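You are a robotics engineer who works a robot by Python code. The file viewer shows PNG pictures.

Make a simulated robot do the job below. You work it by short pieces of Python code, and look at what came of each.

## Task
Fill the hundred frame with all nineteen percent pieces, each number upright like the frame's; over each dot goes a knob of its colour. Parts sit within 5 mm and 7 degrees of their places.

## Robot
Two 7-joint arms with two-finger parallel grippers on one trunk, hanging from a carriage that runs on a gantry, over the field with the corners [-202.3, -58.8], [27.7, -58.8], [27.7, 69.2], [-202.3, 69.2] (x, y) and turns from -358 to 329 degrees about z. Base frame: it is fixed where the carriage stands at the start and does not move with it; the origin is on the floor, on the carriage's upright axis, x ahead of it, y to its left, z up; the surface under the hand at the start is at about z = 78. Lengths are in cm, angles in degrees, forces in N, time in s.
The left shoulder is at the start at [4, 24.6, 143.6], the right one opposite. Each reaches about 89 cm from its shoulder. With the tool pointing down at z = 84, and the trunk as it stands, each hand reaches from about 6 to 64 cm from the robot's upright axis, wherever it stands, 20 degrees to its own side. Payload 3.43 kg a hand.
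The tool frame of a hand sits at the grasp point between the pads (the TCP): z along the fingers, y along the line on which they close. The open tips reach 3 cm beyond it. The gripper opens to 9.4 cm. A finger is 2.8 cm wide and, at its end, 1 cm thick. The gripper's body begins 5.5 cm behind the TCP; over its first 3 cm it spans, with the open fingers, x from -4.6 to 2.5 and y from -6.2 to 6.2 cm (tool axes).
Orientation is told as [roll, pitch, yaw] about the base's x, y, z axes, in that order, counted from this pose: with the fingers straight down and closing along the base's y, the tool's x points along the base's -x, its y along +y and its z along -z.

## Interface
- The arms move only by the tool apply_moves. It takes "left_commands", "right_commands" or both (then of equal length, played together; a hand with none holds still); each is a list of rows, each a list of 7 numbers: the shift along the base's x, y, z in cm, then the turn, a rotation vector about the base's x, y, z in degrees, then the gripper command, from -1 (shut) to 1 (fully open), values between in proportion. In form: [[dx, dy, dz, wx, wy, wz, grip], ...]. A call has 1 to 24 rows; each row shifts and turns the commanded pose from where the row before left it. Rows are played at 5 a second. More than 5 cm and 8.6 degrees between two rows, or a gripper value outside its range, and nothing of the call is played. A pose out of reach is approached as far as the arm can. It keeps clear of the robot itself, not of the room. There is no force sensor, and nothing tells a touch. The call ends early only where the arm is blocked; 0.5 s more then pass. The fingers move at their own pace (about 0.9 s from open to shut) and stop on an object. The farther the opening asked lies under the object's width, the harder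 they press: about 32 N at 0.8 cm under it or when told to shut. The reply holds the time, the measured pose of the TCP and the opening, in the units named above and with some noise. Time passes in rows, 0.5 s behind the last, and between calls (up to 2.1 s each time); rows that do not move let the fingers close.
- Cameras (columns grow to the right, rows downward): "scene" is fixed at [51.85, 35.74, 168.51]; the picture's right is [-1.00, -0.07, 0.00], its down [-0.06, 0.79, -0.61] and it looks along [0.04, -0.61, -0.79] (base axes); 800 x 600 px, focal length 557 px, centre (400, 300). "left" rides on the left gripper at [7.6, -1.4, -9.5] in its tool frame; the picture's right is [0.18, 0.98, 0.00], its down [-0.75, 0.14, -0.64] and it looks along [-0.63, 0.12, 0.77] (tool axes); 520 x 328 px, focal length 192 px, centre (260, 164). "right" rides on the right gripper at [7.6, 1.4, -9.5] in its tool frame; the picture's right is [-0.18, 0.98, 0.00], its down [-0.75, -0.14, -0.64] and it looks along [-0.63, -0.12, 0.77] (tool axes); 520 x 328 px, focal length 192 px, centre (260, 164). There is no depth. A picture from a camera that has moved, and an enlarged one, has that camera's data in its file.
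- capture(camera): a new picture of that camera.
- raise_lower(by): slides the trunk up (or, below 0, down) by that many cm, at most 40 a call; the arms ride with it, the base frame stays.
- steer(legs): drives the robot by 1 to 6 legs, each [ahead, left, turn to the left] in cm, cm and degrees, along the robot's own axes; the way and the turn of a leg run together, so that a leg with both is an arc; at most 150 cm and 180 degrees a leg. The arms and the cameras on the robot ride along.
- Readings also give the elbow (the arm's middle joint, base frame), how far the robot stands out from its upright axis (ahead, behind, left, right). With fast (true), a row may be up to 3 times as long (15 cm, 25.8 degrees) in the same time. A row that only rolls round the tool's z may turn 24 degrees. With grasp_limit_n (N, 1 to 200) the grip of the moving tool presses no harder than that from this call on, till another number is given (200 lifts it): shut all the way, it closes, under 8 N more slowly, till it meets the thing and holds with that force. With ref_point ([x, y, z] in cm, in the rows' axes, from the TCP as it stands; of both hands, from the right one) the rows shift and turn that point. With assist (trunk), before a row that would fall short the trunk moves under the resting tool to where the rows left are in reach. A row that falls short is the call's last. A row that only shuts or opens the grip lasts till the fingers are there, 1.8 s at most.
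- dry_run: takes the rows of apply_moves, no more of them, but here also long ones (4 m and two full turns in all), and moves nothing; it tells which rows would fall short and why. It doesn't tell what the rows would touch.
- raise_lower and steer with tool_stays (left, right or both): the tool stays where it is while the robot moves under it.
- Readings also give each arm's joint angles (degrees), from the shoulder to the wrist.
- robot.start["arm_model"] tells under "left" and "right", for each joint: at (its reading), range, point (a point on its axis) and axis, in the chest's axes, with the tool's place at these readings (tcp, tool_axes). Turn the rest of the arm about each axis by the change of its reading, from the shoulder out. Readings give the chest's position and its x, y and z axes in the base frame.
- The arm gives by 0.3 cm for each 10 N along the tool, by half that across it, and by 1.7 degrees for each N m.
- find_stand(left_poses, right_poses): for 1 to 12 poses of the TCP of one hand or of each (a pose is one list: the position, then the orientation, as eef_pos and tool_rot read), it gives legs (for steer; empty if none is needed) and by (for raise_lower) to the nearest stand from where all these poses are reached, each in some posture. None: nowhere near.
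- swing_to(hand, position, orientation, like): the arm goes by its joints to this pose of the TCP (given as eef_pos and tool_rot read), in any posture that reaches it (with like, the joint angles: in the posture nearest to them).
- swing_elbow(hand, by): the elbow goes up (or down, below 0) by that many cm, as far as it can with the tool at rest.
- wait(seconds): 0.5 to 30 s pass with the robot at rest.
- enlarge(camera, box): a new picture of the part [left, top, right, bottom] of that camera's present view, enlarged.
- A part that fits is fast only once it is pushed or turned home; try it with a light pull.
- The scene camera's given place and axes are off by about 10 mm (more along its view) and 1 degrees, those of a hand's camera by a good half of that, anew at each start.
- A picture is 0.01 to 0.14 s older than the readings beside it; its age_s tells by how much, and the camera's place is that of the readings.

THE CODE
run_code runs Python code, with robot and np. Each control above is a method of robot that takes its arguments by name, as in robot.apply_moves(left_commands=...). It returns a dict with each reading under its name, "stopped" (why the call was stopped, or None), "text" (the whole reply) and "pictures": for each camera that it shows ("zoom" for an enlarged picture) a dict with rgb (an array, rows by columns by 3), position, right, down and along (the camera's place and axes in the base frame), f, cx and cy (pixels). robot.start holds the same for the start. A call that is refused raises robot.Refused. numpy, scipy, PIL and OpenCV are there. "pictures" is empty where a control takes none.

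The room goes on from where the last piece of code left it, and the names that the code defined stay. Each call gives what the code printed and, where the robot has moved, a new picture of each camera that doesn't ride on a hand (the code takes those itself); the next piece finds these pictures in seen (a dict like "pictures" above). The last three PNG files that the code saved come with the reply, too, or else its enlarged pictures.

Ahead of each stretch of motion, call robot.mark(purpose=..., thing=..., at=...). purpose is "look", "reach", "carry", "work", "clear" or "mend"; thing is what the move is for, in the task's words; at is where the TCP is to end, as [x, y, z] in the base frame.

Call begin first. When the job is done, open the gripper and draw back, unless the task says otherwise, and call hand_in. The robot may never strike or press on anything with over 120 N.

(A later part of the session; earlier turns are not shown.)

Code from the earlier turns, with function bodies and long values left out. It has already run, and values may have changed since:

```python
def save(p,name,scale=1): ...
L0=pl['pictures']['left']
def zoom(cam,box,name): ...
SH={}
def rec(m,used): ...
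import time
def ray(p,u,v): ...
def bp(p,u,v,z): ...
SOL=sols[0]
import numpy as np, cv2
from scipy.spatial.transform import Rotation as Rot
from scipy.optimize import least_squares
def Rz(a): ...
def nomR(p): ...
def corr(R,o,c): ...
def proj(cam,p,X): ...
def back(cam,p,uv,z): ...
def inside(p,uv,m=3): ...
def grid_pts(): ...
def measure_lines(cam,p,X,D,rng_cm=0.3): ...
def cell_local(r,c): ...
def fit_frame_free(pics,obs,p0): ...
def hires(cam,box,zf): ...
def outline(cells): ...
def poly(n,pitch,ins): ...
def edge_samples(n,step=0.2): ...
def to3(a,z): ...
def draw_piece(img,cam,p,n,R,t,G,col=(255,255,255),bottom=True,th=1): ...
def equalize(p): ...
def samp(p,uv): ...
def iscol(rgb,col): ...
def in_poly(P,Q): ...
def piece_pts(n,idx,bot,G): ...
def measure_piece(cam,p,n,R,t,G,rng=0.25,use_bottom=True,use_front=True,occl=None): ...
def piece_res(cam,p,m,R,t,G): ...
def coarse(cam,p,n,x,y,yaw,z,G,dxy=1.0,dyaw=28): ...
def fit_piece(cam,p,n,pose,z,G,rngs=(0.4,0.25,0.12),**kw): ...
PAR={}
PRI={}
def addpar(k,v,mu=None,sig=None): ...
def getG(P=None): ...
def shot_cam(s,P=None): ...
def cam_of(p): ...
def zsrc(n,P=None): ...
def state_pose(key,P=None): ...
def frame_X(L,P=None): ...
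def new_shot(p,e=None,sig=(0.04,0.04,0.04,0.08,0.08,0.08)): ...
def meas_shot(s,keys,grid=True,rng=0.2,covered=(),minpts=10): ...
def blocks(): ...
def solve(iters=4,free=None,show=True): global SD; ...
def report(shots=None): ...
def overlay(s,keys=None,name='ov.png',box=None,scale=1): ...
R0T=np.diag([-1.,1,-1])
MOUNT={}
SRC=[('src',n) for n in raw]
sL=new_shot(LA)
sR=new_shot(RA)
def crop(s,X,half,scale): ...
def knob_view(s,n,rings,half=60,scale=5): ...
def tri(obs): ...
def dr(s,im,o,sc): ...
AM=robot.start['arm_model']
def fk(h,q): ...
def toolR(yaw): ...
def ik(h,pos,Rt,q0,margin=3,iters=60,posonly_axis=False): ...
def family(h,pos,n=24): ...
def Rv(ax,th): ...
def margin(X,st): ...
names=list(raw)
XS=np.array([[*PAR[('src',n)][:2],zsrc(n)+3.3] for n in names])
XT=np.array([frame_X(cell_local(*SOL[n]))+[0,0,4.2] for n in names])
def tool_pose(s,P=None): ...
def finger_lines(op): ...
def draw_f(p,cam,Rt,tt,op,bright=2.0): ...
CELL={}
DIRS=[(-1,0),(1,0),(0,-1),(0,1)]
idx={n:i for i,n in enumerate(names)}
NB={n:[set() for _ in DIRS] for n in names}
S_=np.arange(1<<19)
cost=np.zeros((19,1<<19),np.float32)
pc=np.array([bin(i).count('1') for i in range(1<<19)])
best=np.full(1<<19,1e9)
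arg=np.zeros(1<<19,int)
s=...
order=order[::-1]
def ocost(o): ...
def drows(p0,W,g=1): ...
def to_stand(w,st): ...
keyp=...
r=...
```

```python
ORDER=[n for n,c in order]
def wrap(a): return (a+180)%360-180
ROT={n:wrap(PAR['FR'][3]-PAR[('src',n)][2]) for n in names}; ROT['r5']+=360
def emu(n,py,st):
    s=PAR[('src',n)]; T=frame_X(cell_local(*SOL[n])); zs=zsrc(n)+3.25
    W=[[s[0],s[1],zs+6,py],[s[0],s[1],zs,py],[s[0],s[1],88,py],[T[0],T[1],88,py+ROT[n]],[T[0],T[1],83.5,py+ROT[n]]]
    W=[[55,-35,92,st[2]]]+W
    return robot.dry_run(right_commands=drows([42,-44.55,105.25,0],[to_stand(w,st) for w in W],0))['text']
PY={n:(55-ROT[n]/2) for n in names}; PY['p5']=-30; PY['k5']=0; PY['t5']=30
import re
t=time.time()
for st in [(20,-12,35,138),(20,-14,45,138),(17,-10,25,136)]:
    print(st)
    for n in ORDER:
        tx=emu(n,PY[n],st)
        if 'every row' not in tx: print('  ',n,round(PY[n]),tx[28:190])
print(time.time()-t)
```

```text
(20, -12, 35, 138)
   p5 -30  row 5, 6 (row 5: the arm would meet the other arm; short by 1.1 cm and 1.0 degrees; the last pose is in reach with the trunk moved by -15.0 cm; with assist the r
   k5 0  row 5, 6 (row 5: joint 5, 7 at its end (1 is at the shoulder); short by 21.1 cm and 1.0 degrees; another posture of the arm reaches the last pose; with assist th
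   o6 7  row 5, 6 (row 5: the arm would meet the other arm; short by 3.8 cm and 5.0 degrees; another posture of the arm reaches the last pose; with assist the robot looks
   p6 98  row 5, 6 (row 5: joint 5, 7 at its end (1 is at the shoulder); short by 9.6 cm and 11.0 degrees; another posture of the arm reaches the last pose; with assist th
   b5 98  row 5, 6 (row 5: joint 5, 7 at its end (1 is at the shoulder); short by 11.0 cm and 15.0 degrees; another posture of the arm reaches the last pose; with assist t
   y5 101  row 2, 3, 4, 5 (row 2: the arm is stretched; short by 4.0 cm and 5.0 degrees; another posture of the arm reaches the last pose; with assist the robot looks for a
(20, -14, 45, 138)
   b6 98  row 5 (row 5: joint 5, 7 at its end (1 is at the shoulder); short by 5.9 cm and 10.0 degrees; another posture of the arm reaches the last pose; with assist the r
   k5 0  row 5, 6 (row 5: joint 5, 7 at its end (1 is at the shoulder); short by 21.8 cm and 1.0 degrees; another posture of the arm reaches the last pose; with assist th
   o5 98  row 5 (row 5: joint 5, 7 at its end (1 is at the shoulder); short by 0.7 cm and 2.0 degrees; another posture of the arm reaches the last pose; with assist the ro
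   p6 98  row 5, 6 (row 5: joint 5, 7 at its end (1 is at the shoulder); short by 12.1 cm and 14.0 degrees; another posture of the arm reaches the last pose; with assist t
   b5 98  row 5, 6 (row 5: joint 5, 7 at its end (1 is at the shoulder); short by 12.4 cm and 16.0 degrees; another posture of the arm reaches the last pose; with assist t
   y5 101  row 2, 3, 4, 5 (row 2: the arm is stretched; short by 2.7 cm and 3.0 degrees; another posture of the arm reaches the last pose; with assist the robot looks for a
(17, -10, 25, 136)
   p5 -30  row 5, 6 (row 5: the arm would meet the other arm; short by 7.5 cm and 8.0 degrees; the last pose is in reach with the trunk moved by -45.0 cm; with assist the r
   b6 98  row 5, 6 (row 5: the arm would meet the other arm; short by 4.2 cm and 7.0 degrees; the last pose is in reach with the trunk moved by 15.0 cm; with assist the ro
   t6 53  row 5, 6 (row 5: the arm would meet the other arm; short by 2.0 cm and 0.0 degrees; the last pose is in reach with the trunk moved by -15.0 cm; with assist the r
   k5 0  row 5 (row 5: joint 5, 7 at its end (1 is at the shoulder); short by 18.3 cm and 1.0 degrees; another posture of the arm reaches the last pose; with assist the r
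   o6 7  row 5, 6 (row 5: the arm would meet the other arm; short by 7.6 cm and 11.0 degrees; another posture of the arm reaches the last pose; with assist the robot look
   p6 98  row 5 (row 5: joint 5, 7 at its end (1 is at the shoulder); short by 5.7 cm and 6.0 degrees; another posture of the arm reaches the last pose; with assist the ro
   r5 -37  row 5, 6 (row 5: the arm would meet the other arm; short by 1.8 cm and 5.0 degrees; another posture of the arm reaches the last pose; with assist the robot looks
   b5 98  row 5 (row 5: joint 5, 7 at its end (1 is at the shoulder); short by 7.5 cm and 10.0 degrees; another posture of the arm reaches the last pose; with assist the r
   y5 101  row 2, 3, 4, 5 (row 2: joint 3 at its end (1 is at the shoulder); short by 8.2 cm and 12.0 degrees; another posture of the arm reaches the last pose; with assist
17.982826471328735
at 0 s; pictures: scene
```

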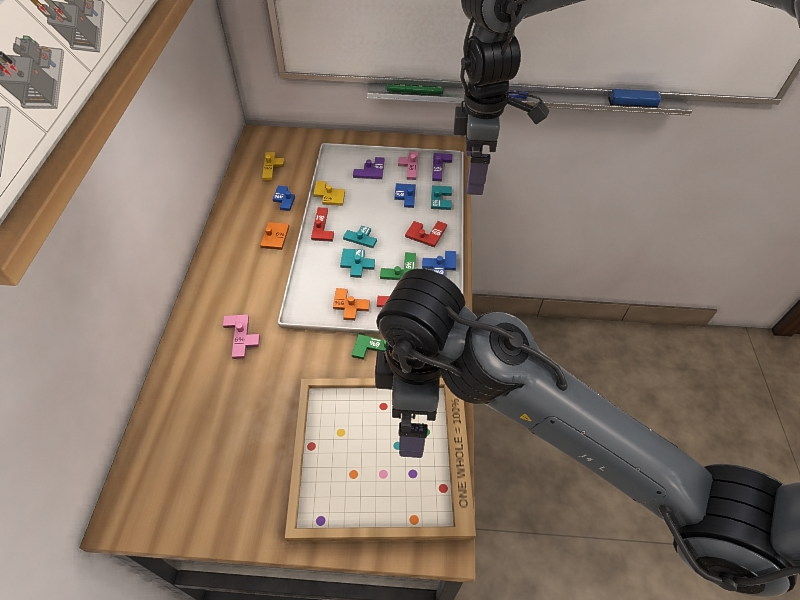

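```python
libm=r'''
def gval(op): return float(np.clip(op/9.4*2-1,-1,1))
def dense(W,rad):
    W=[np.array(w,float) for w in W]; P=[W[0]]
    for i in range(1,len(W)-1):
        a,b,c=W[i-1],W[i],W[i+1]; la=np.linalg.norm((b-a)[:3]); lc=np.linalg.norm((c-b)[:3])
        r=rad[i-1] if hasattr(rad,'__len__') else rad
        ra,rc=(r if hasattr(r,'__len__') else (r,r))
        p=b+(a-b)*min(ra/max(la,1e-6),1 if i==1 else 0.5); q=b+(c-b)*min(rc/max(lc,1e-6),1 if i==len(W)-2 else 0.5)
        for t in np.linspace(0,1,25): P.append((1-t)**2*p+2*t*(1-t)*b+t*t*q)
    P.append(W[-1]); P=np.array(P); D=[P[0]]
    for a,b in zip(P[:-1],P[1:]):
        k=int(max(np.linalg.norm((b-a)[:3])/0.1,abs(b[3]-a[3])/0.3))+1
        D+= [a+(b-a)*(j+1)/k for j in range(k)]
    return np.array(D)
def plan(W,rad=3,vmax=4.8,wmax=8.3,acc=0.3,dec=0.22,N=None):
    """poses (x,y,z,yaw), one a row, on a rounded path with eased ends"""
    D=dense(W,rad); d=np.diff(D,axis=0)
    ds=np.maximum(np.linalg.norm(d[:,:3],axis=1)/vmax,np.abs(d[:,3])/wmax)+1e-9; s=np.r_[0,np.cumsum(ds)]
    sm=(s[1:]+s[:-1])/2; v=np.minimum(1,np.minimum(np.sqrt(2*acc*sm),np.sqrt(2*dec*(s[-1]-sm))))
    T=np.r_[0,np.cumsum(ds/v)]; n=N or max(1,int(np.ceil(T[-1])))
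    tt=np.linspace(0,T[-1],n+1)
    return np.stack([np.interp(tt,T,D[:,k]) for k in range(4)],1)
def mkrows(P,g):
    d=np.diff(P,axis=0); g=np.broadcast_to(g,len(d))
    return [[float(a[0]),float(a[1]),float(a[2]),0.,0.,float(a[3]),float(b)] for a,b in zip(d,g)]
def show(r,h='right'):
    print('t',r['clock'],'stopped',r['stopped'],'pos',r[h+'_eef_pos'],'rot',r[h+'_tool_rot'],'op',r[h+'_opening'],'q',r[h+'_joint angles'],'el',r[h+'_elbow'],'chest',r['chest position'])
'''
exec(libm)
CMD=np.array([42.0,-44.55,105.25,0.])
PLl=plan([[50.46,3.82,105.83,0],[44,16,96,10],[26,36,92,30]],rad=8)
N=len(PLl)-1
PRr=plan([CMD,[50,-58,93,-30]],N=N)
rl=mkrows(PLl,1.0); rr=mkrows(PRr,np.linspace(1,gval(3.4),N+1)[1:])
print(N,robot.dry_run(left_commands=rl,right_commands=rr)['text'])
robot.mark(purpose='reach',thing='purple 5% piece',at=[50,-58,93])
r=robot.apply_moves(left_commands=rl,right_commands=rr); CMD=PRr[-1].copy()
print(r['text']); print(r['pictures'].keys())
```

```text
13 every row is in reach
clock: 3.1
left_eef_pos: [25.99, 35.9, 92.33]
left_tool_rot: [0.1, 0.0, 29.9]
left_opening: 9.39
left_joint angles: [-23.6, -8.4, 20.8, 119.2, 11.0, -94.4, -3.5]
left_elbow: [-6.94, 20.83, 111.44]
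right_eef_pos: [50.11, -58.09, 92.88]
right_tool_rot: [0.1, 0.1, -30.2]
right_opening: 3.41
right_joint angles: [58.3, 45.0, -73.9, 26.8, -67.4, -3.3, 98.0]
right_elbow: [26.72, -46.5, 130.89]
left joints allow a turn about the tool's z of: [40.0, -210.0]
right joints allow a turn about the tool's z of: [90.0, -310.0]
trunk travel left (down, up): [-58.9, 19.2]
robot x, y, heading: [-0.25, -0.06, -0.1]
stands out: [55.1, 14.0, 42.0, 64.1]
chest position: [-0.01, -0.02, 143.71]
chest axes: [[1.0, 0.0, 0.0], [0.0, 1.0, 0.0002], [0.0, -0.0002, 1.0]]
dict_keys([])
at 3 s; pictures: scene
```

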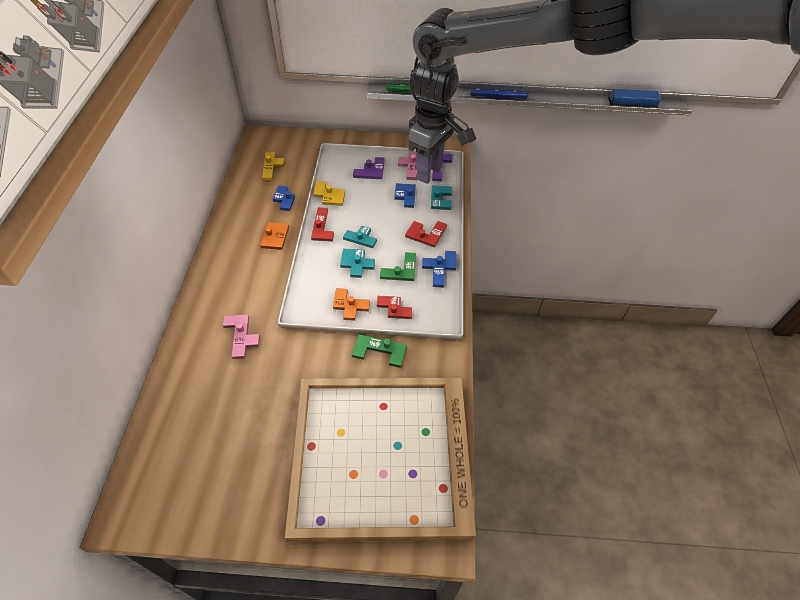

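```python
def grab_hand(box=(0,0,520,246),zf=4):
    return equalize(hires('right',list(box),zf))
def align_shot(s,keys,dxy=0.8):
    """first guess of a hand shot's pose error from coarse matches"""
    for rng in (0.4,0.25):
        meas_shot(s,keys,rng=rng,covered=[k[1] for k in keys if k[0]=='dst'])
        solve(3,free=[s['e']],show=False)
SB=equalize(hires('scene',[200,120,520,600],5)); sB=new_shot(SB); meas_shot(sB,[k for k in SRC if k[1] not in('k5','p5')],rng=0.15)
RB=grab_hand(); sRB=new_shot(RB,sig=(0.08,0.08,0.08,0.1,0.1,0.1))
for s in (sL,sR): PRI[s['e']]=(np.zeros(6),np.array((0.08,0.08,0.08,0.1,0.1,0.1)))
print('tcp from cam',tool_pose(sRB)[1],Rot.from_matrix(tool_pose(sRB)[0]@R0T).as_euler('xyz',degrees=True))
align_shot(sRB,SRC); print(PAR[sRB['e']])
solve(4); meas_shot(sRB,SRC,rng=0.15); solve(3); report()
overlay(sRB,SRC,'ovR.png',scale=0.6)
```

```text
tcp from cam [ 49.91076776 -58.04530493  92.87326086] [  0.07751078   0.11211948 -30.12994216]
[-0.02329552 -0.15976006 -0.04327032  0.12908549  0.05396918  0.00675226]
scene [ 0.388 -0.512  0.023 -0.556  0.975 -0.166] +- [0.414 0.276 0.54  0.013 0.143 0.188]
left [ 0.211  0.096  0.406 -0.314 -0.109 -0.039] +- [0.299 0.279 0.332 0.1   0.177 0.199]
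right [-0.369  0.096  0.527  0.42   0.168 -0.135] +- [0.179 0.224 0.289 0.071 0.164 0.191]
FR [ 5.6331e+01 -3.7000e-02  7.9499e+01  4.4530e+00] +- [0.305 0.308 0.345 0.236]
G [2.404 0.036 0.877] +- [0.011 0.001 0.005]
zs [78.107 78.609] +- [0.348 0.346]
scene [ 0.388 -0.512  0.024 -0.557  0.975 -0.166] +- [0.414 0.276 0.54  0.013 0.143 0.188]
left [ 0.21   0.096  0.406 -0.314 -0.109 -0.039] +- [0.299 0.279 0.332 0.1   0.177 0.199]
right [-0.37   0.096  0.528  0.421  0.17  -0.135] +- [0.179 0.224 0.289 0.071 0.164 0.191]
FR [ 5.6331e+01 -3.8000e-02  7.9499e+01  4.4530e+00] +- [0.305 0.308 0.345 0.236]
G [2.404 0.036 0.877] +- [0.011 0.001 0.005]
zs [78.107 78.609] +- [0.348 0.346]
0 scene  grid:308/0.1 y5:45/0.2 b4:44/0.2 o6:30/0.2 k6:33/0.2 g6:27/0.1 p6:47/0.2 k5:37/0.3 p5:38/0.3 b5:37/0.2 t5:50/0.2 y6:53/0.2 r5:61/0.1 t4:56/0.1 r6:83/0.1 t6:46/0.2 g5:42/0.1 b6:38/0.1 o5:48/0.1 r4:12/0.1
1 left [ 0.01  0.01 -0.   -0.   -0.01 -0.  ] grid:344/0.1 o6:51/0.3 g6:54/0.1 t6:38/0.1 g5:13/0.1 o5:40/0.1 r4:56/0.2 r5:10/0.3
2 right [ 0.01  0.    0.   -0.03 -0.04  0.01] grid:185/0.1 p5:67/0.1 k5:49/0.1 t5:61/0.1 r6:74/0.1 b6:76/0.2 g5:37/0.2 t4:31/0.1 t6:49/0.1 r5:50/0.1 b4:27/0.2 o6:29/0.2 k6:18/0.2 g6:44/0.1 b5:29/0.1 y6:26/0.1 o5:11/0.2 r4:22/0.2
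3 scene  grid:360/0.1 y5:49/0.2 b4:45/0.1 o6:30/0.2 k6:34/0.2 g6:42/0.2 p6:47/0.3 b5:37/0.2 t5:49/0.2 y6:55/0.2 r5:62/0.1 t4:58/0.1 r6:86/0.1 t6:48/0.2 g5:55/0.1 b6:52/0.1 o5:48/0.1 r4:47/0.1
4 right [-0.01 -0.02 -0.01  0.07  0.03  0.01] o6:38/0.6 p6:47/0.2 k5:24/0.2 p5:44/0.1 b5:51/0.2 t5:57/0.1 r5:70/0.2 t4:51/0.2 r6:45/0.2 t6:61/0.2 g5:33/0.4
at 3 s; pictures: ovR.png
```

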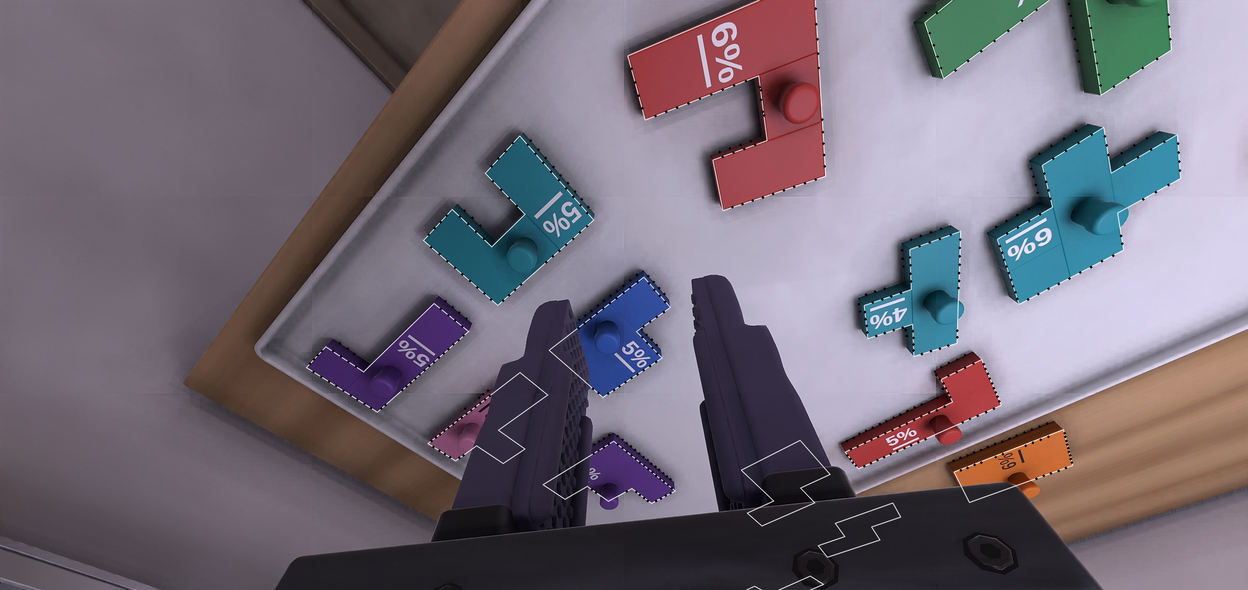

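```python
def emu(n,py,st):
    s=PAR[('src',n)]; T=frame_X(cell_local(*SOL[n])); zs=zsrc(n)+3.25
    W=[[55,-25,88,60],[s[0],s[1],zs+4,py],[s[0],s[1],zs,py],[s[0],s[1],88,py],[T[0],T[1],88,py+ROT[n]],[T[0],T[1],83.5,py+ROT[n]]]
    return robot.dry_run(right_commands=drows(CMD,[to_stand(w,st) for w in W],0))['text']
PY={n:(85-ROT[n]) if ROT[n]>-30 else 50-ROT[n] for n in names}; PY['p5']=-15; PY['k5']=40; PY['r5']=-60
for st in [(20,-13,40,138),(19,-13,40,135),(22,-14,45,139)]:
    print(st,[(names[i],round(m)) for i,m in enumerate(np.minimum(margin(XS,st),margin(XT,st))) if m<25])
    for n in ORDER:
        tx=emu(n,PY[n],st)
        if 'every row' not in tx: print('  ',n,round(PY[n]),tx[28:130])
```

```text
(20, -13, 40, 138) [('y5', -10), ('r5', 25)]
   y5 143  row 2, 3, 4 (row 2: the arm is stretched; short by 4.8 cm and 7.0 degrees; another posture of the arm
(19, -13, 40, 135) [('y5', -10), ('o6', 25), ('b5', 23), ('r5', 22), ('g5', 24), ('b6', 21), ('r4', 24)]
   y5 143  row 2, 3, 4 (row 2: the arm is stretched; short by 3.9 cm and 5.0 degrees; another posture of the arm
(22, -14, 45, 139) [('y5', -10)]
   y5 143  row 2, 3, 4 (row 2: the arm is stretched; short by 3.2 cm and 4.0 degrees; another posture of the arm
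at 3 s; pictures: scene
```

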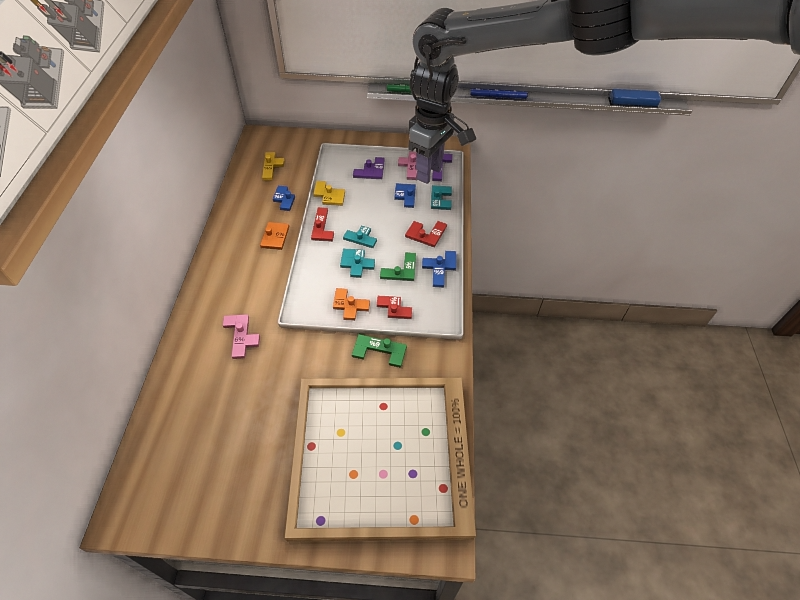

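```python
PY['y5']=130
for st in [(26,-22,45,139),(26,-21,48,138),(25,-23,50,139),(26,-22,42,138)]:
    print(st,[(names[i],round(m)) for i,m in enumerate(np.minimum(margin(XS,st),margin(XT,st))) if m<22])
    for n in ORDER:
        tx=emu(n,PY[n],st)
        if 'every row' not in tx: print('  ',n,round(PY[n]),tx[28:130])
```

```text
(26, -22, 45, 139) [('o6', 19), ('r5', 20)]
   r5 -60  row 2, 3, 4, 5 (row 2: joint 3, 7 at its end (1 is at the shoulder); short by 6.7 cm and 26.0 degrees
   y5 130  row 5 (row 5: joint 5, 7 at its end (1 is at the shoulder); short by 3.9 cm and 5.0 degrees; another 
(26, -21, 48, 138) [('o6', 22), ('g5', 21), ('b6', 21)]
   r5 -60  row 5, 6 (row 5: joint 2, 3 at its end (1 is at the shoulder); short by 52.2 cm and 152.0 degrees; an
   y5 130  row 5 (row 5: joint 5, 7 at its end (1 is at the shoulder); short by 5.2 cm and 6.0 degrees; another 
(25, -23, 50, 139) [('o6', 22)]
   y5 130  row 5 (row 5: joint 5, 7 at its end (1 is at the shoulder); short by 3.9 cm and 5.0 degrees; another 
(26, -22, 42, 138) [('o6', 16), ('p5', 21), ('r5', 19), ('b6', 20)]
   r5 -60  row 2, 3, 4, 5 (row 2: joint 3, 7 at its end (1 is at the shoulder); short by 7.6 cm and 29.0 degrees
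   y5 130  row 5 (row 5: joint 5, 7 at its end (1 is at the shoulder); short by 4.5 cm and 6.0 degrees; another
at 3 s; pictures: scene
```

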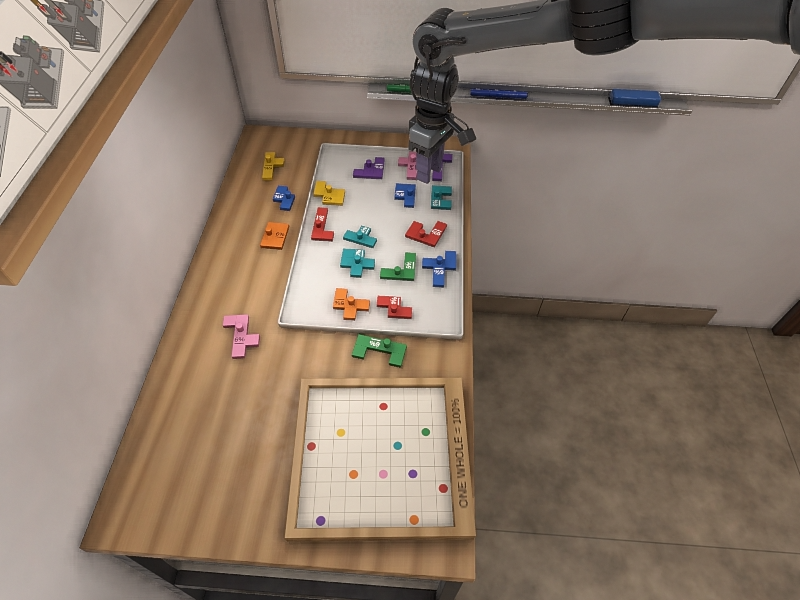

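```python
def dp(first=None,last=None,wboth=0.3):
    best=np.full(1<<19,1e9); arg=np.zeros(1<<19,int); best[0]=0
    for k in range(19):
        Sk=S_[pc==k]
        for n in names:
            if first and k==0 and n!=first: continue
            if last and k<18 and n==last: continue
            i=idx[n]; s=Sk[(Sk>>i)&1==0]; cen=np.mean(np.array(SH[n]),0)+SOL[n]
            attach=sum(1<<idx[o] for o in set().union(*NB[n]) if o!='rim')
            cc=cost[i,s]
            c=best[s]+cc+wboth*cc**2+np.where((s&attach)==0,0.3 if k else 0,0); t_=s|(1<<i); u=c<best[t_]; best[t_[u]]=c[u]; arg[t_[u]]=i
    s=(1<<19)-1; o=[]
    while s: i=arg[s]; s^=1<<i; o.append(names[i])
    return o[::-1]
for f,l in (('y5',None),(None,'y5'),(None,None)):
    o=dp(f,l); print(ocost(o))
```

```text
([('y5', 0.0), ('p5', 0.0), ('b6', 0.0), ('k5', 0.0), ('o6', 0.0), ('p6', 0.0), ('r5', 1.03), ('b5', 0.92), ('t4', 0.0), ('k6', 1.38), ('r4', 1.23), ('t6', 1.23), ('o5', 1.23), ('g5', 2.48), ('r6', 0.92), ('b4', 0.0), ('y6', 1.23), ('t5', 2.37), ('g6', 2.9)], 16.92)
([('p5', 0.0), ('b6', 0.0), ('k5', 0.0), ('o6', 0.0), ('p6', 0.0), ('r5', 1.03), ('b5', 0.92), ('t4', 0.0), ('g5', 1.03), ('k6', 0.0), ('r4', 0.92), ('t6', 1.23), ('o5', 1.23), ('r6', 0.92), ('b4', 0.0), ('y6', 1.23), ('t5', 2.37), ('g6', 2.9), ('y5', 2.48)], 16.26)
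([('p5', 0.0), ('b6', 0.0), ('k5', 0.0), ('o6', 0.0), ('p6', 0.0), ('r5', 1.03), ('b5', 0.92), ('t4', 0.0), ('g5', 1.03), ('y5', 1.03), ('k6', 1.38), ('r4', 1.23), ('t6', 1.23), ('o5', 1.23), ('r6', 0.92), ('b4', 0.0), ('y6', 1.23), ('t5', 2.37), ('g6', 2.9)], 16.5)
at 3 s; pictures: none, as the robot has not moved
```

```python
for st in [(27,-22,15,132),(27,-20,25,134),(27,-20,30,136),(27,-18,35,134),(25,-22,30,134),(22,-24,35,134),(20,-28,40,136)]:
    print(st,round(margin(XS[idx['y5']],st)[0]),round(margin(XT[idx['y5']],st)[0]),[ (py,emu('y5',py,st)[28:110]) for py in (110,128)])
st=(22,-15,45,139)
for n in ['b6','k5','p6','b5','g6','b4','y5']:
    T=frame_X(cell_local(*SOL[n])); o=[]
    for y in (0,15,30,45):
        W=[[55,-35,88,60],[T[0],T[1],88,y],[T[0],T[1],83.5,y]]
        o.append('every row' in robot.dry_run(right_commands=drows(CMD,[to_stand(w,st) for w in W],0))['text'])
    print(n,o)
```

```text
(27, -22, 15, 132) 30 16 [(110, ' row 5, 6 (row 5: joint 5, 7 at its end (1 is at the shoulder); short by 10.8 cm a'), (128, ' row 5 (row 5: joint 5, 7 at its end (1 is at the shoulder); short by 3.2 cm and 4')]
(27, -20, 25, 134) 33 19 [(110, ' row 5, 6 (row 5: joint 5, 7 at its end (1 is at the shoulder); short by 11.6 cm a'), (128, ' row 5, 6 (row 5: joint 5, 7 at its end (1 is at the shoulder); short by 5.2 cm an')]
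(27, -20, 30, 136) 33 22 [(110, ' row 5, 6 (row 5: joint 5, 7 at its end (1 is at the shoulder); short by 10.8 cm a'), (128, ' row 5 (row 5: joint 5, 7 at its end (1 is at the shoulder); short by 5.1 cm and 6')]
(27, -18, 35, 134) 35 20 [(110, ' row 5, 6 (row 5: joint 5, 7 at its end (1 is at the shoulder); short by 12.4 cm a'), (128, ' row 5, 6 (row 5: joint 5, 7 at its end (1 is at the shoulder); short by 7.4 cm an')]
(25, -22, 30, 134) 34 20 [(110, ' row 5, 6 (row 5: joint 5, 7 at its end (1 is at the shoulder); short by 11.6 cm a'), (128, ' row 5 (row 5: joint 5, 7 at its end (1 is at the shoulder); short by 5.1 cm and 6')]
(22, -24, 35, 134) 31 21 [(110, ' row 5, 6 (row 5: joint 5, 7 at its end (1 is at the shoulder); short by 10.6 cm a'), (128, ' row 5 (row 5: joint 5, 7 at its end (1 is at the shoulder); short by 3.9 cm and 5')]
(20, -28, 40, 136) 31 25 [(110, ' row 5, 6 (row 5: joint 5, 7 at its end (1 is at the shoulder); short by 8.7 cm an'), (128, ' row 5 (row 5: joint 5, 7 at its end (1 is at the shoulder); short by 1.0 cm and 1')]
b6 [False, False, True, True]
k5 [False, False, True, True]
p6 [False, False, False, True]
b5 [False, False, False, True]
g6 [False, False, True, True]
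b4 [False, True, True, True]
y5 [False, False, False, True]
at 3 s; pictures: scene
```

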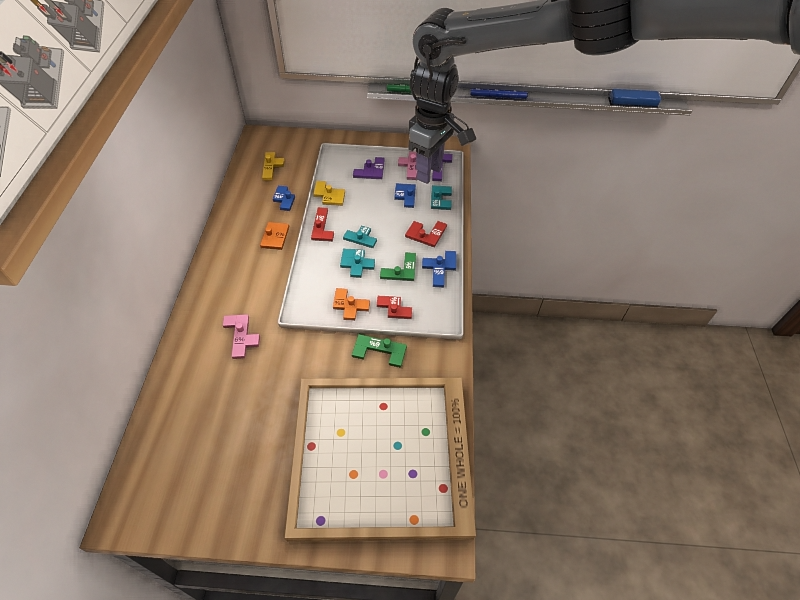

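```python
th=np.radians(45); V=np.array([[np.sin(th),-(1-np.cos(th))],[1-np.cos(th),np.sin(th)]])/th
a,l=np.linalg.solve(V,[22,-15]); print(a,l)
robot.mark(purpose='reach',thing='purple 5% piece',at=[50,-58,88.4])
r=robot.steer(legs=[[float(a),float(l),45]],tool_stays='right'); print(r['text'])
```

```text
14.96682165182658 -22.86027153189973
clock: 9.0
left_eef_pos: [20.81, 33.87, 92.2]
left_tool_rot: [0.1, 0.2, 48.9]
left_opening: 9.39
left_joint angles: [-23.5, -8.4, 20.8, 119.6, 11.0, -94.8, -3.5]
left_elbow: [-5.0, 8.68, 111.44]
right_eef_pos: [50.15, -57.97, 92.94]
right_tool_rot: [-0.1, -0.1, -29.7]
right_opening: 3.41
right_joint angles: [21.3, 91.1, -71.7, 92.8, -39.6, -1.3, 140.2]
right_elbow: [32.49, -62.2, 141.65]
trunk travel left (down, up): [-58.8, 19.3]
robot x, y, heading: [8.24, -8.55, 19.0]
stands out: [31.4, 14.0, 42.0, 65.7]
chest position: [7.84, -8.35, 143.52]
chest axes: [[0.9451, 0.3268, 0.0], [-0.3268, 0.9451, 0.0], [0.0, 0.0, 1.0]]
stopped in leg 1: the robot was blocked (the scanner: something stands in the base's way); the commanded pose is now the measured one
at 9 s; pictures: scene
```

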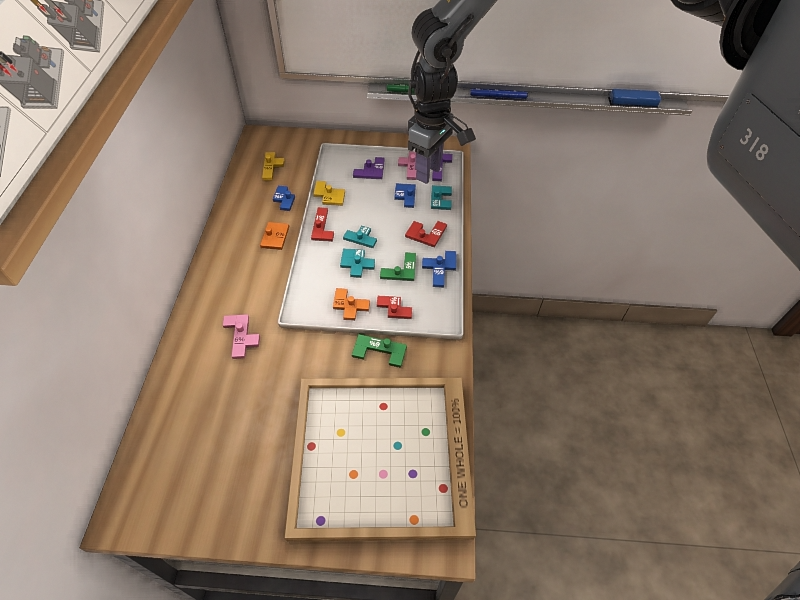

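```python
a=robot.capture(camera='left')['pictures']['left']; b=robot.capture(camera='right')['pictures']['right']
save(dict(rgb=np.vstack([a['rgb'],b['rgb']])),'lr.png',1.7)
print(a['position'],a['along'])
```

```text
[ 16.8   27.19 101.72] [ 0.3241  0.5535 -0.7672]
at 9 s; pictures: lr.png
```

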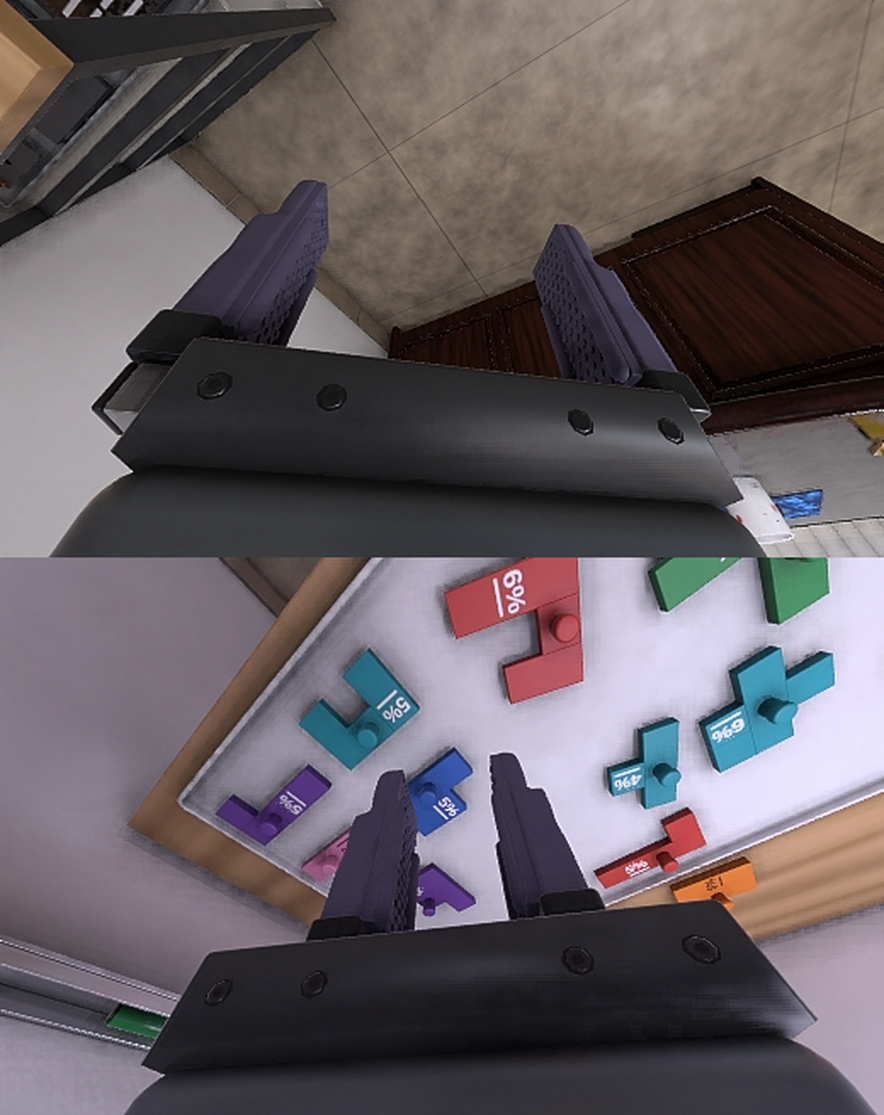

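```python
robot.mark(purpose='reach',thing='purple 5% piece',at=[50,-58,93])
r=robot.swing_elbow(hand='right',by=-15); show(r)
def leg_to(cur,goal):
    th=np.radians(goal[2]-cur[2]); d=(np.array([goal[0]-cur[0],goal[1]-cur[1],0])@Rz(cur[2]))[:2]
    V=np.eye(2) if abs(th)<1e-6 else np.array([[np.sin(th),-(1-np.cos(th))],[1-np.cos(th),np.sin(th)]])/th
    a,l=np.linalg.solve(V,d); return [float(a),float(l),float(goal[2]-cur[2])]
lg=np.array(leg_to((8.0,-8.4,19.05),(22,-15,45)))
r=robot.steer(legs=[(lg/2).tolist()]*2,tool_stays='right'); print(r['text'])
```

```text
t 11.8 stopped None pos [49.97, -58.06, 92.9] rot [-0.1, 0.0, -29.7] op 3.41 q [44.1, 91.5, -93.6, 93.3, -40.7, -1.5, 139.9] el [32.22, -61.88, 141.47] chest [7.7, -8.43, 143.04]
clock: 13.7
left_eef_pos: [20.81, 33.87, 92.2]
left_tool_rot: [0.1, 0.2, 48.9]
left_opening: 9.39
left_joint angles: [-23.5, -8.5, 20.9, 119.6, 10.7, -94.8, -3.3]
left_elbow: [-5.47, 8.99, 111.5]
right_eef_pos: [50.22, -58.07, 93.0]
right_tool_rot: [-0.1, -0.1, -29.7]
right_opening: 3.41
right_joint angles: [43.8, 91.0, -93.8, 92.8, -40.1, -1.5, 139.8]
right_elbow: [32.1, -62.17, 141.45]
trunk travel left (down, up): [-58.7, 19.4]
robot x, y, heading: [8.24, -8.55, 19.0]
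stands out: [31.4, 14.0, 42.0, 65.7]
chest position: [7.85, -8.43, 143.43]
chest axes: [[0.9451, 0.3268, 0.0], [-0.3268, 0.9451, 0.0], [0.0, 0.0, 1.0]]
stopped in leg 1: the robot was blocked (the scanner: something stands in the base's way); the commanded pose is now the measured one
at 14 s; pictures: scene
```

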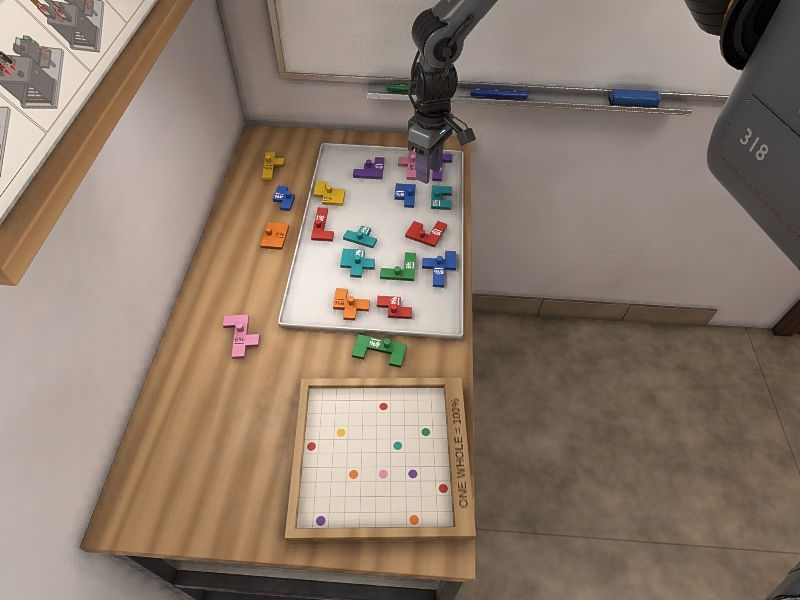

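```python
LAST=r
def chest(r): return np.array(r['chest axes']).T,np.array(r['chest position'])
Rc,pcst=chest(r); q0=np.array(r['right_joint angles'])
print(Rc@fk('right',q0)[0]+pcst)
for tgt in ([50,-58,93,-30],[49,-64,92,-20],[52,-50,95,-20]):
    pos=(np.array(tgt[:3])-pcst)@Rc; Rt=Rc.T@toolR(tgt[3])
    print(tgt)
    for seed in ([0,40,-20,90,-30,-50,20],[-20,50,0,90,-30,-50,50],[10,25,-50,90,-10,-80,0],[-10,65,-30,90,-40,-30,90]):
        q,e,P=ik('right',pos,Rt,seed)
        path=np.array([Rc@fk('right',q0+(q-q0)*t)[0]+pcst for t in np.linspace(0,1,11)])
        print('  ',np.round(q),round(e,2),'elbow',np.round(Rc@P[3]+pcst),'path min',np.round(path.min(0)),'max',np.round(path.max(0)))
for p in ([95,-10,84],[95,-30,84],[95,-50,84],[89,-73,82.3],[95,10,84]):
    f=robot.find_stand(right_poses=[p+[0,0,30]]); 
    x=np.array([7.85,-8.43,19.05])
    for l in f.get('legs') or []:
        x[:2]+=(Rz(x[2])@[l[0],l[1],0])[:2]; x[2]+=l[2]
    print(p,f.get('legs'),f.get('by'),np.round(x,1))
```

```text
[ 50.15783942 -57.93143479  92.90419276]
[50, -58, 93, -30]
   [-28.  50.  28.  85. -81. -34. 112.] 0.0 elbow [ 22. -58. 124.] path min [ 50. -58.  93.] max [ 59. -45.  93.]
   [-28.  50.  29.  85. -81. -34. 112.] 0.0 elbow [ 22. -58. 124.] path min [ 50. -58.  93.] max [ 59. -45.  93.]
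   [  2.   2.  63.  96.  -5. -99.  -9.] 0.0 elbow [ 23. -33. 110.] path min [ 50. -58.  93.] max [ 85. -27. 119.]
   [-39.  96. -18.  94. -33.   1. 145.] 0.01 elbow [ 34. -61. 143.] path min [ 50. -59.  93.] max [ 50. -58.  93.]
[49, -64, 92, -20]
   [-25.  47.  37.  73. -81. -38.  86.] 0.0 elbow [ 21. -57. 123.] path min [ 49. -64.  92.] max [ 63. -48.  94.]
   [-25.  47.  37.  73. -81. -38.  86.] 0.0 elbow [ 21. -57. 123.] path min [ 49. -64.  92.] max [ 63. -48.  94.]
   [  5.   8.  73.  86. -20. -96. -14.] 0.0 elbow [ 26. -37. 111.] path min [ 49. -64.  92.] max [ 87. -33. 120.]
   [-40.  96. -23.  85. -27.   8. 131.] 0.0 elbow [ 34. -61. 143.] path min [ 49. -64.  92.] max [ 50. -58.  93.]
[52, -50, 95, -20]
   [-23.  58.  14.  96. -81. -31. 122.] 0.0 elbow [ 25. -59. 126.] path min [ 50. -58.  93.] max [ 56. -44.  95.]
   [-23.  58.  14.  96. -80. -30. 122.] 0.02 elbow [ 25. -59. 126.] path min [ 50. -58.  93.] max [ 56. -44.  95.]
   [  -1.   -2.   51.  104.   -2. -102.  -10.] 0.0 elbow [ 21. -31. 109.] path min [ 50. -58.  93.] max [ 82. -23. 116.]
   [-22.  83. -13. 100. -56. -12. 135.] 0.01 elbow [ 32. -62. 138.] path min [ 50. -58.  93.] max [ 52. -50.  95.]
[95, -10, 84] [[20.49, -1.62, 0.0], [0.0, 0.0, 15.0]] -20.0 [27.7 -3.3 34. ]
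[95, -30, 84] [[19.86, -3.44, 0.0]] -30.0 [27.7 -5.2 19. ]
[95, -50, 84] [[7.31, -39.75, 0.0], [0.0, 0.0, 15.0]] -20.0 [ 27.7 -43.6  34. ]
[89, -73, 82.3] [[7.65, -38.75, 0.0]] -20.0 [ 27.7 -42.6  19. ]
[95, 10, 84] [[26.18, 14.84, 0.0], [0.0, 0.0, 15.0]] -20.0 [27.8 14.1 34. ]
at 14 s; pictures: scene
```

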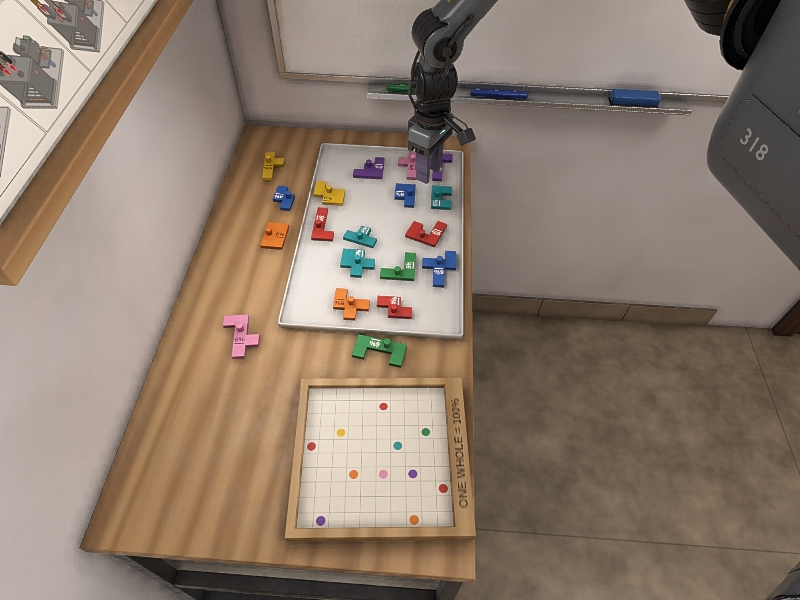

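```python
robot.mark(purpose='reach',thing='percent pieces on the tray',at=[67,-52,93])
r=robot.steer(legs=[(lg/2).tolist()]); print(r['text'])
```

```text
clock: 15.4
left_eef_pos: [20.81, 33.87, 92.2]
left_tool_rot: [0.1, 0.2, 48.9]
left_opening: 9.39
left_joint angles: [-23.5, -8.5, 20.9, 119.6, 10.7, -94.8, -3.3]
left_elbow: [-5.47, 8.99, 111.5]
right_eef_pos: [50.22, -58.07, 93.0]
right_tool_rot: [-0.1, -0.1, -29.7]
right_opening: 3.41
right_joint angles: [43.8, 91.0, -93.8, 92.8, -40.1, -1.5, 139.8]
right_elbow: [32.1, -62.17, 141.45]
trunk travel left (down, up): [-58.7, 19.4]
robot x, y, heading: [8.24, -8.55, 19.0]
stands out: [31.4, 14.0, 42.0, 65.7]
chest position: [7.85, -8.43, 143.43]
chest axes: [[0.9451, 0.3268, 0.0], [-0.3268, 0.9451, 0.0], [0.0, 0.0, 1.0]]
stopped in leg 1: the robot was blocked (the scanner: something stands in the base's way); the commanded pose is now the measured one
at 15 s; pictures: scene
```

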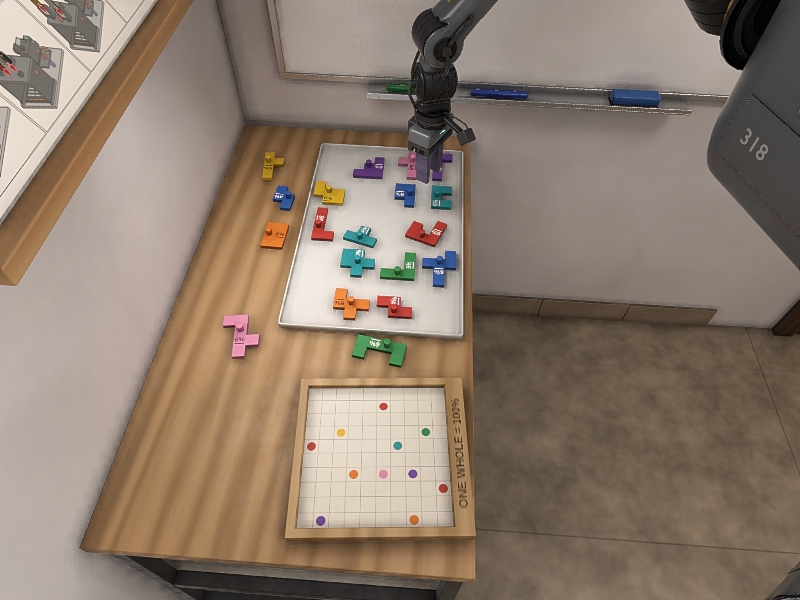

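```python
Rc,pcst=chest(r); ql=np.array(r['left_joint angles'])
key=np.array([(20,-10,170),(20,-12,230),(35,-20,160),(50,-55,145),(70,-50,145),(8,-8,230),(45,-15,220),(30,-40,200)],float)
lo,hi=np.array(AM['left']['range']).T
def view(q):
    p,R,P,A=fk('left',q); Rt=Rc@R; t=Rc@p+pcst
    return (Rt@MOUNT['left'][0],t+Rt@MOUNT['left'][1]),Rt,t,P
def costf(q):
    cam,Rt,t,P=view(q); c=(key-cam[1])@cam[0]; c/=np.linalg.norm(c,axis=1)[:,None]
    viol=np.r_[np.maximum(0,np.abs(c[:,0])-1.25*c[:,2]),np.maximum(0,c[:,1]-0.22*c[:,2]),np.maximum(0,-c[:,1]-0.8*c[:,2])]
    return np.r_[viol*400,(q-ql)*np.array([1.2,1.2,1,1.2,.5,.5,.35])]
outs=[]
rg=np.random.default_rng(0)
for k in range(25):
    q0_=ql.copy(); q0_[4:]=rg.uniform(lo[4:]+8,hi[4:]-8)
    s=least_squares(costf,q0_,bounds=(lo+6,hi-6)); outs.append((s.cost,s.x))
outs.sort(key=lambda o:o[0]); seen_=[]
for c,q in outs:
    if any(np.abs(q-s).max()<5 for s in seen_): continue
    seen_.append(q); cam,Rt,t,P=view(q)
    print(round(c),np.round(q),np.round(t),np.round(Rot.from_matrix(Rt@R0T).as_euler('xyz',degrees=True)),'z',np.round(Rt[:,2],2)); print(np.round(proj(cam,L0,key)).tolist())
    if len(seen_)>2: break
```

```text
2694 [-16.  -2.  12. 138. -44.  30. -21.] [ 37.  17. 139.] [ 143.  -23. -153.] z [ 0.55 -0.39  0.74]
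[[228.0, 209.0], [291.0, 175.0], [170.0, 157.0], [26.0, 100.0], [20.0, 10.0], [298.0, 197.0], [280.0, 129.0], [216.0, 160.0]]
2748 [-15.  -4.   6. 138. -50.  17. -74.] [ 40.  12. 137.] [ 128.   10. -119.] z [ 0.64 -0.48  0.6 ]
[[389.0, 209.0], [464.0, 127.0], [300.0, 182.0], [209.0, 187.0], [185.0, 140.0], [500.0, 150.0], [404.0, 86.0], [347.0, 162.0]]
2928 [-25. -10.  -7. 120. -78.  12.  40.] [ 34.  -7. 121.] [-128.  -47.   58.] z [ 0.44 -0.79  0.42]
[[44.0, 189.0], [65.0, 199.0], [145.0, 141.0], [234.0, 9.0], [286.0, 60.0], [19.0, 210.0], [139.0, 191.0], [109.0, 119.0]]
at 15 s; pictures: none, as the robot has not moved
```

```python
qg=np.array([-16,-2,12,134,-48,28,-40.])
def jpath_rows(h,qa,qb,Rc,pc_,g,N=24):
    ts=np.linspace(0,1,N+1); ts=0.5*ts+0.5*(0.5-0.5*np.cos(np.pi*ts)) if False else np.interp(ts,[0,.06,.12,.88,.94,1],[0,.03,.085,.915,.97,1])
    Ps=[fk(h,qa+(qb-qa)*t)[:2] for t in ts]; rows=[]
    for (p0,R0_),(p1,R1_) in zip(Ps[:-1],Ps[1:]):
        rows.append([*map(float,Rc@(p1-p0)),*map(float,np.degrees(Rc@Rot.from_matrix(R1_@R0_.T).as_rotvec())),g])
    return rows
rows=jpath_rows('left',ql,qg,Rc,pcst,1.0); A_=np.array(rows)
print(np.linalg.norm(A_[:,:3],axis=1).max(),np.linalg.norm(A_[:,3:6],axis=1).max())
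cam,Rt,t,P=view(qg); print(t,np.round(proj(cam,L0,key)).tolist())
d=robot.dry_run(left_commands=rows)['text']; print(d)
if 'every row' in d and np.linalg.norm(A_[:,3:6],axis=1).max()<8.6 and np.linalg.norm(A_[:,:3],axis=1).max()<5:
    robot.mark(purpose='look',thing='what blocks the carriage overhead',at=[float(v) for v in t])
    r=robot.apply_moves(left_commands=rows); show(r,'left'); LOOKROWS=rows
    LU=robot.capture(camera='left')['pictures']['left']; LU2=equalize(hires('left',[0,0,520,328],2)); save(LU2,'lu.png',1.3)
```

```text
3.1131460716488943 8.19793216962384
[ 39.02095939  16.43219104 135.64449694] [[279.0, 221.0], [338.0, 180.0], [221.0, 180.0], [114.0, 153.0], [105.0, 89.0], [350.0, 202.0], [317.0, 136.0], [260.0, 176.0]]
every row is in reach
t 20.7 stopped None pos [39.08, 16.31, 135.81] rot [134.4, -14.9, -138.5] op 9.39 q [-17.9, 8.4, 4.8, 134.5, -34.0, 29.5, -37.7] el [-5.13, 18.61, 110.48] chest [7.85, -8.43, 143.46]
at 21 s; pictures: scene, lu.png
```

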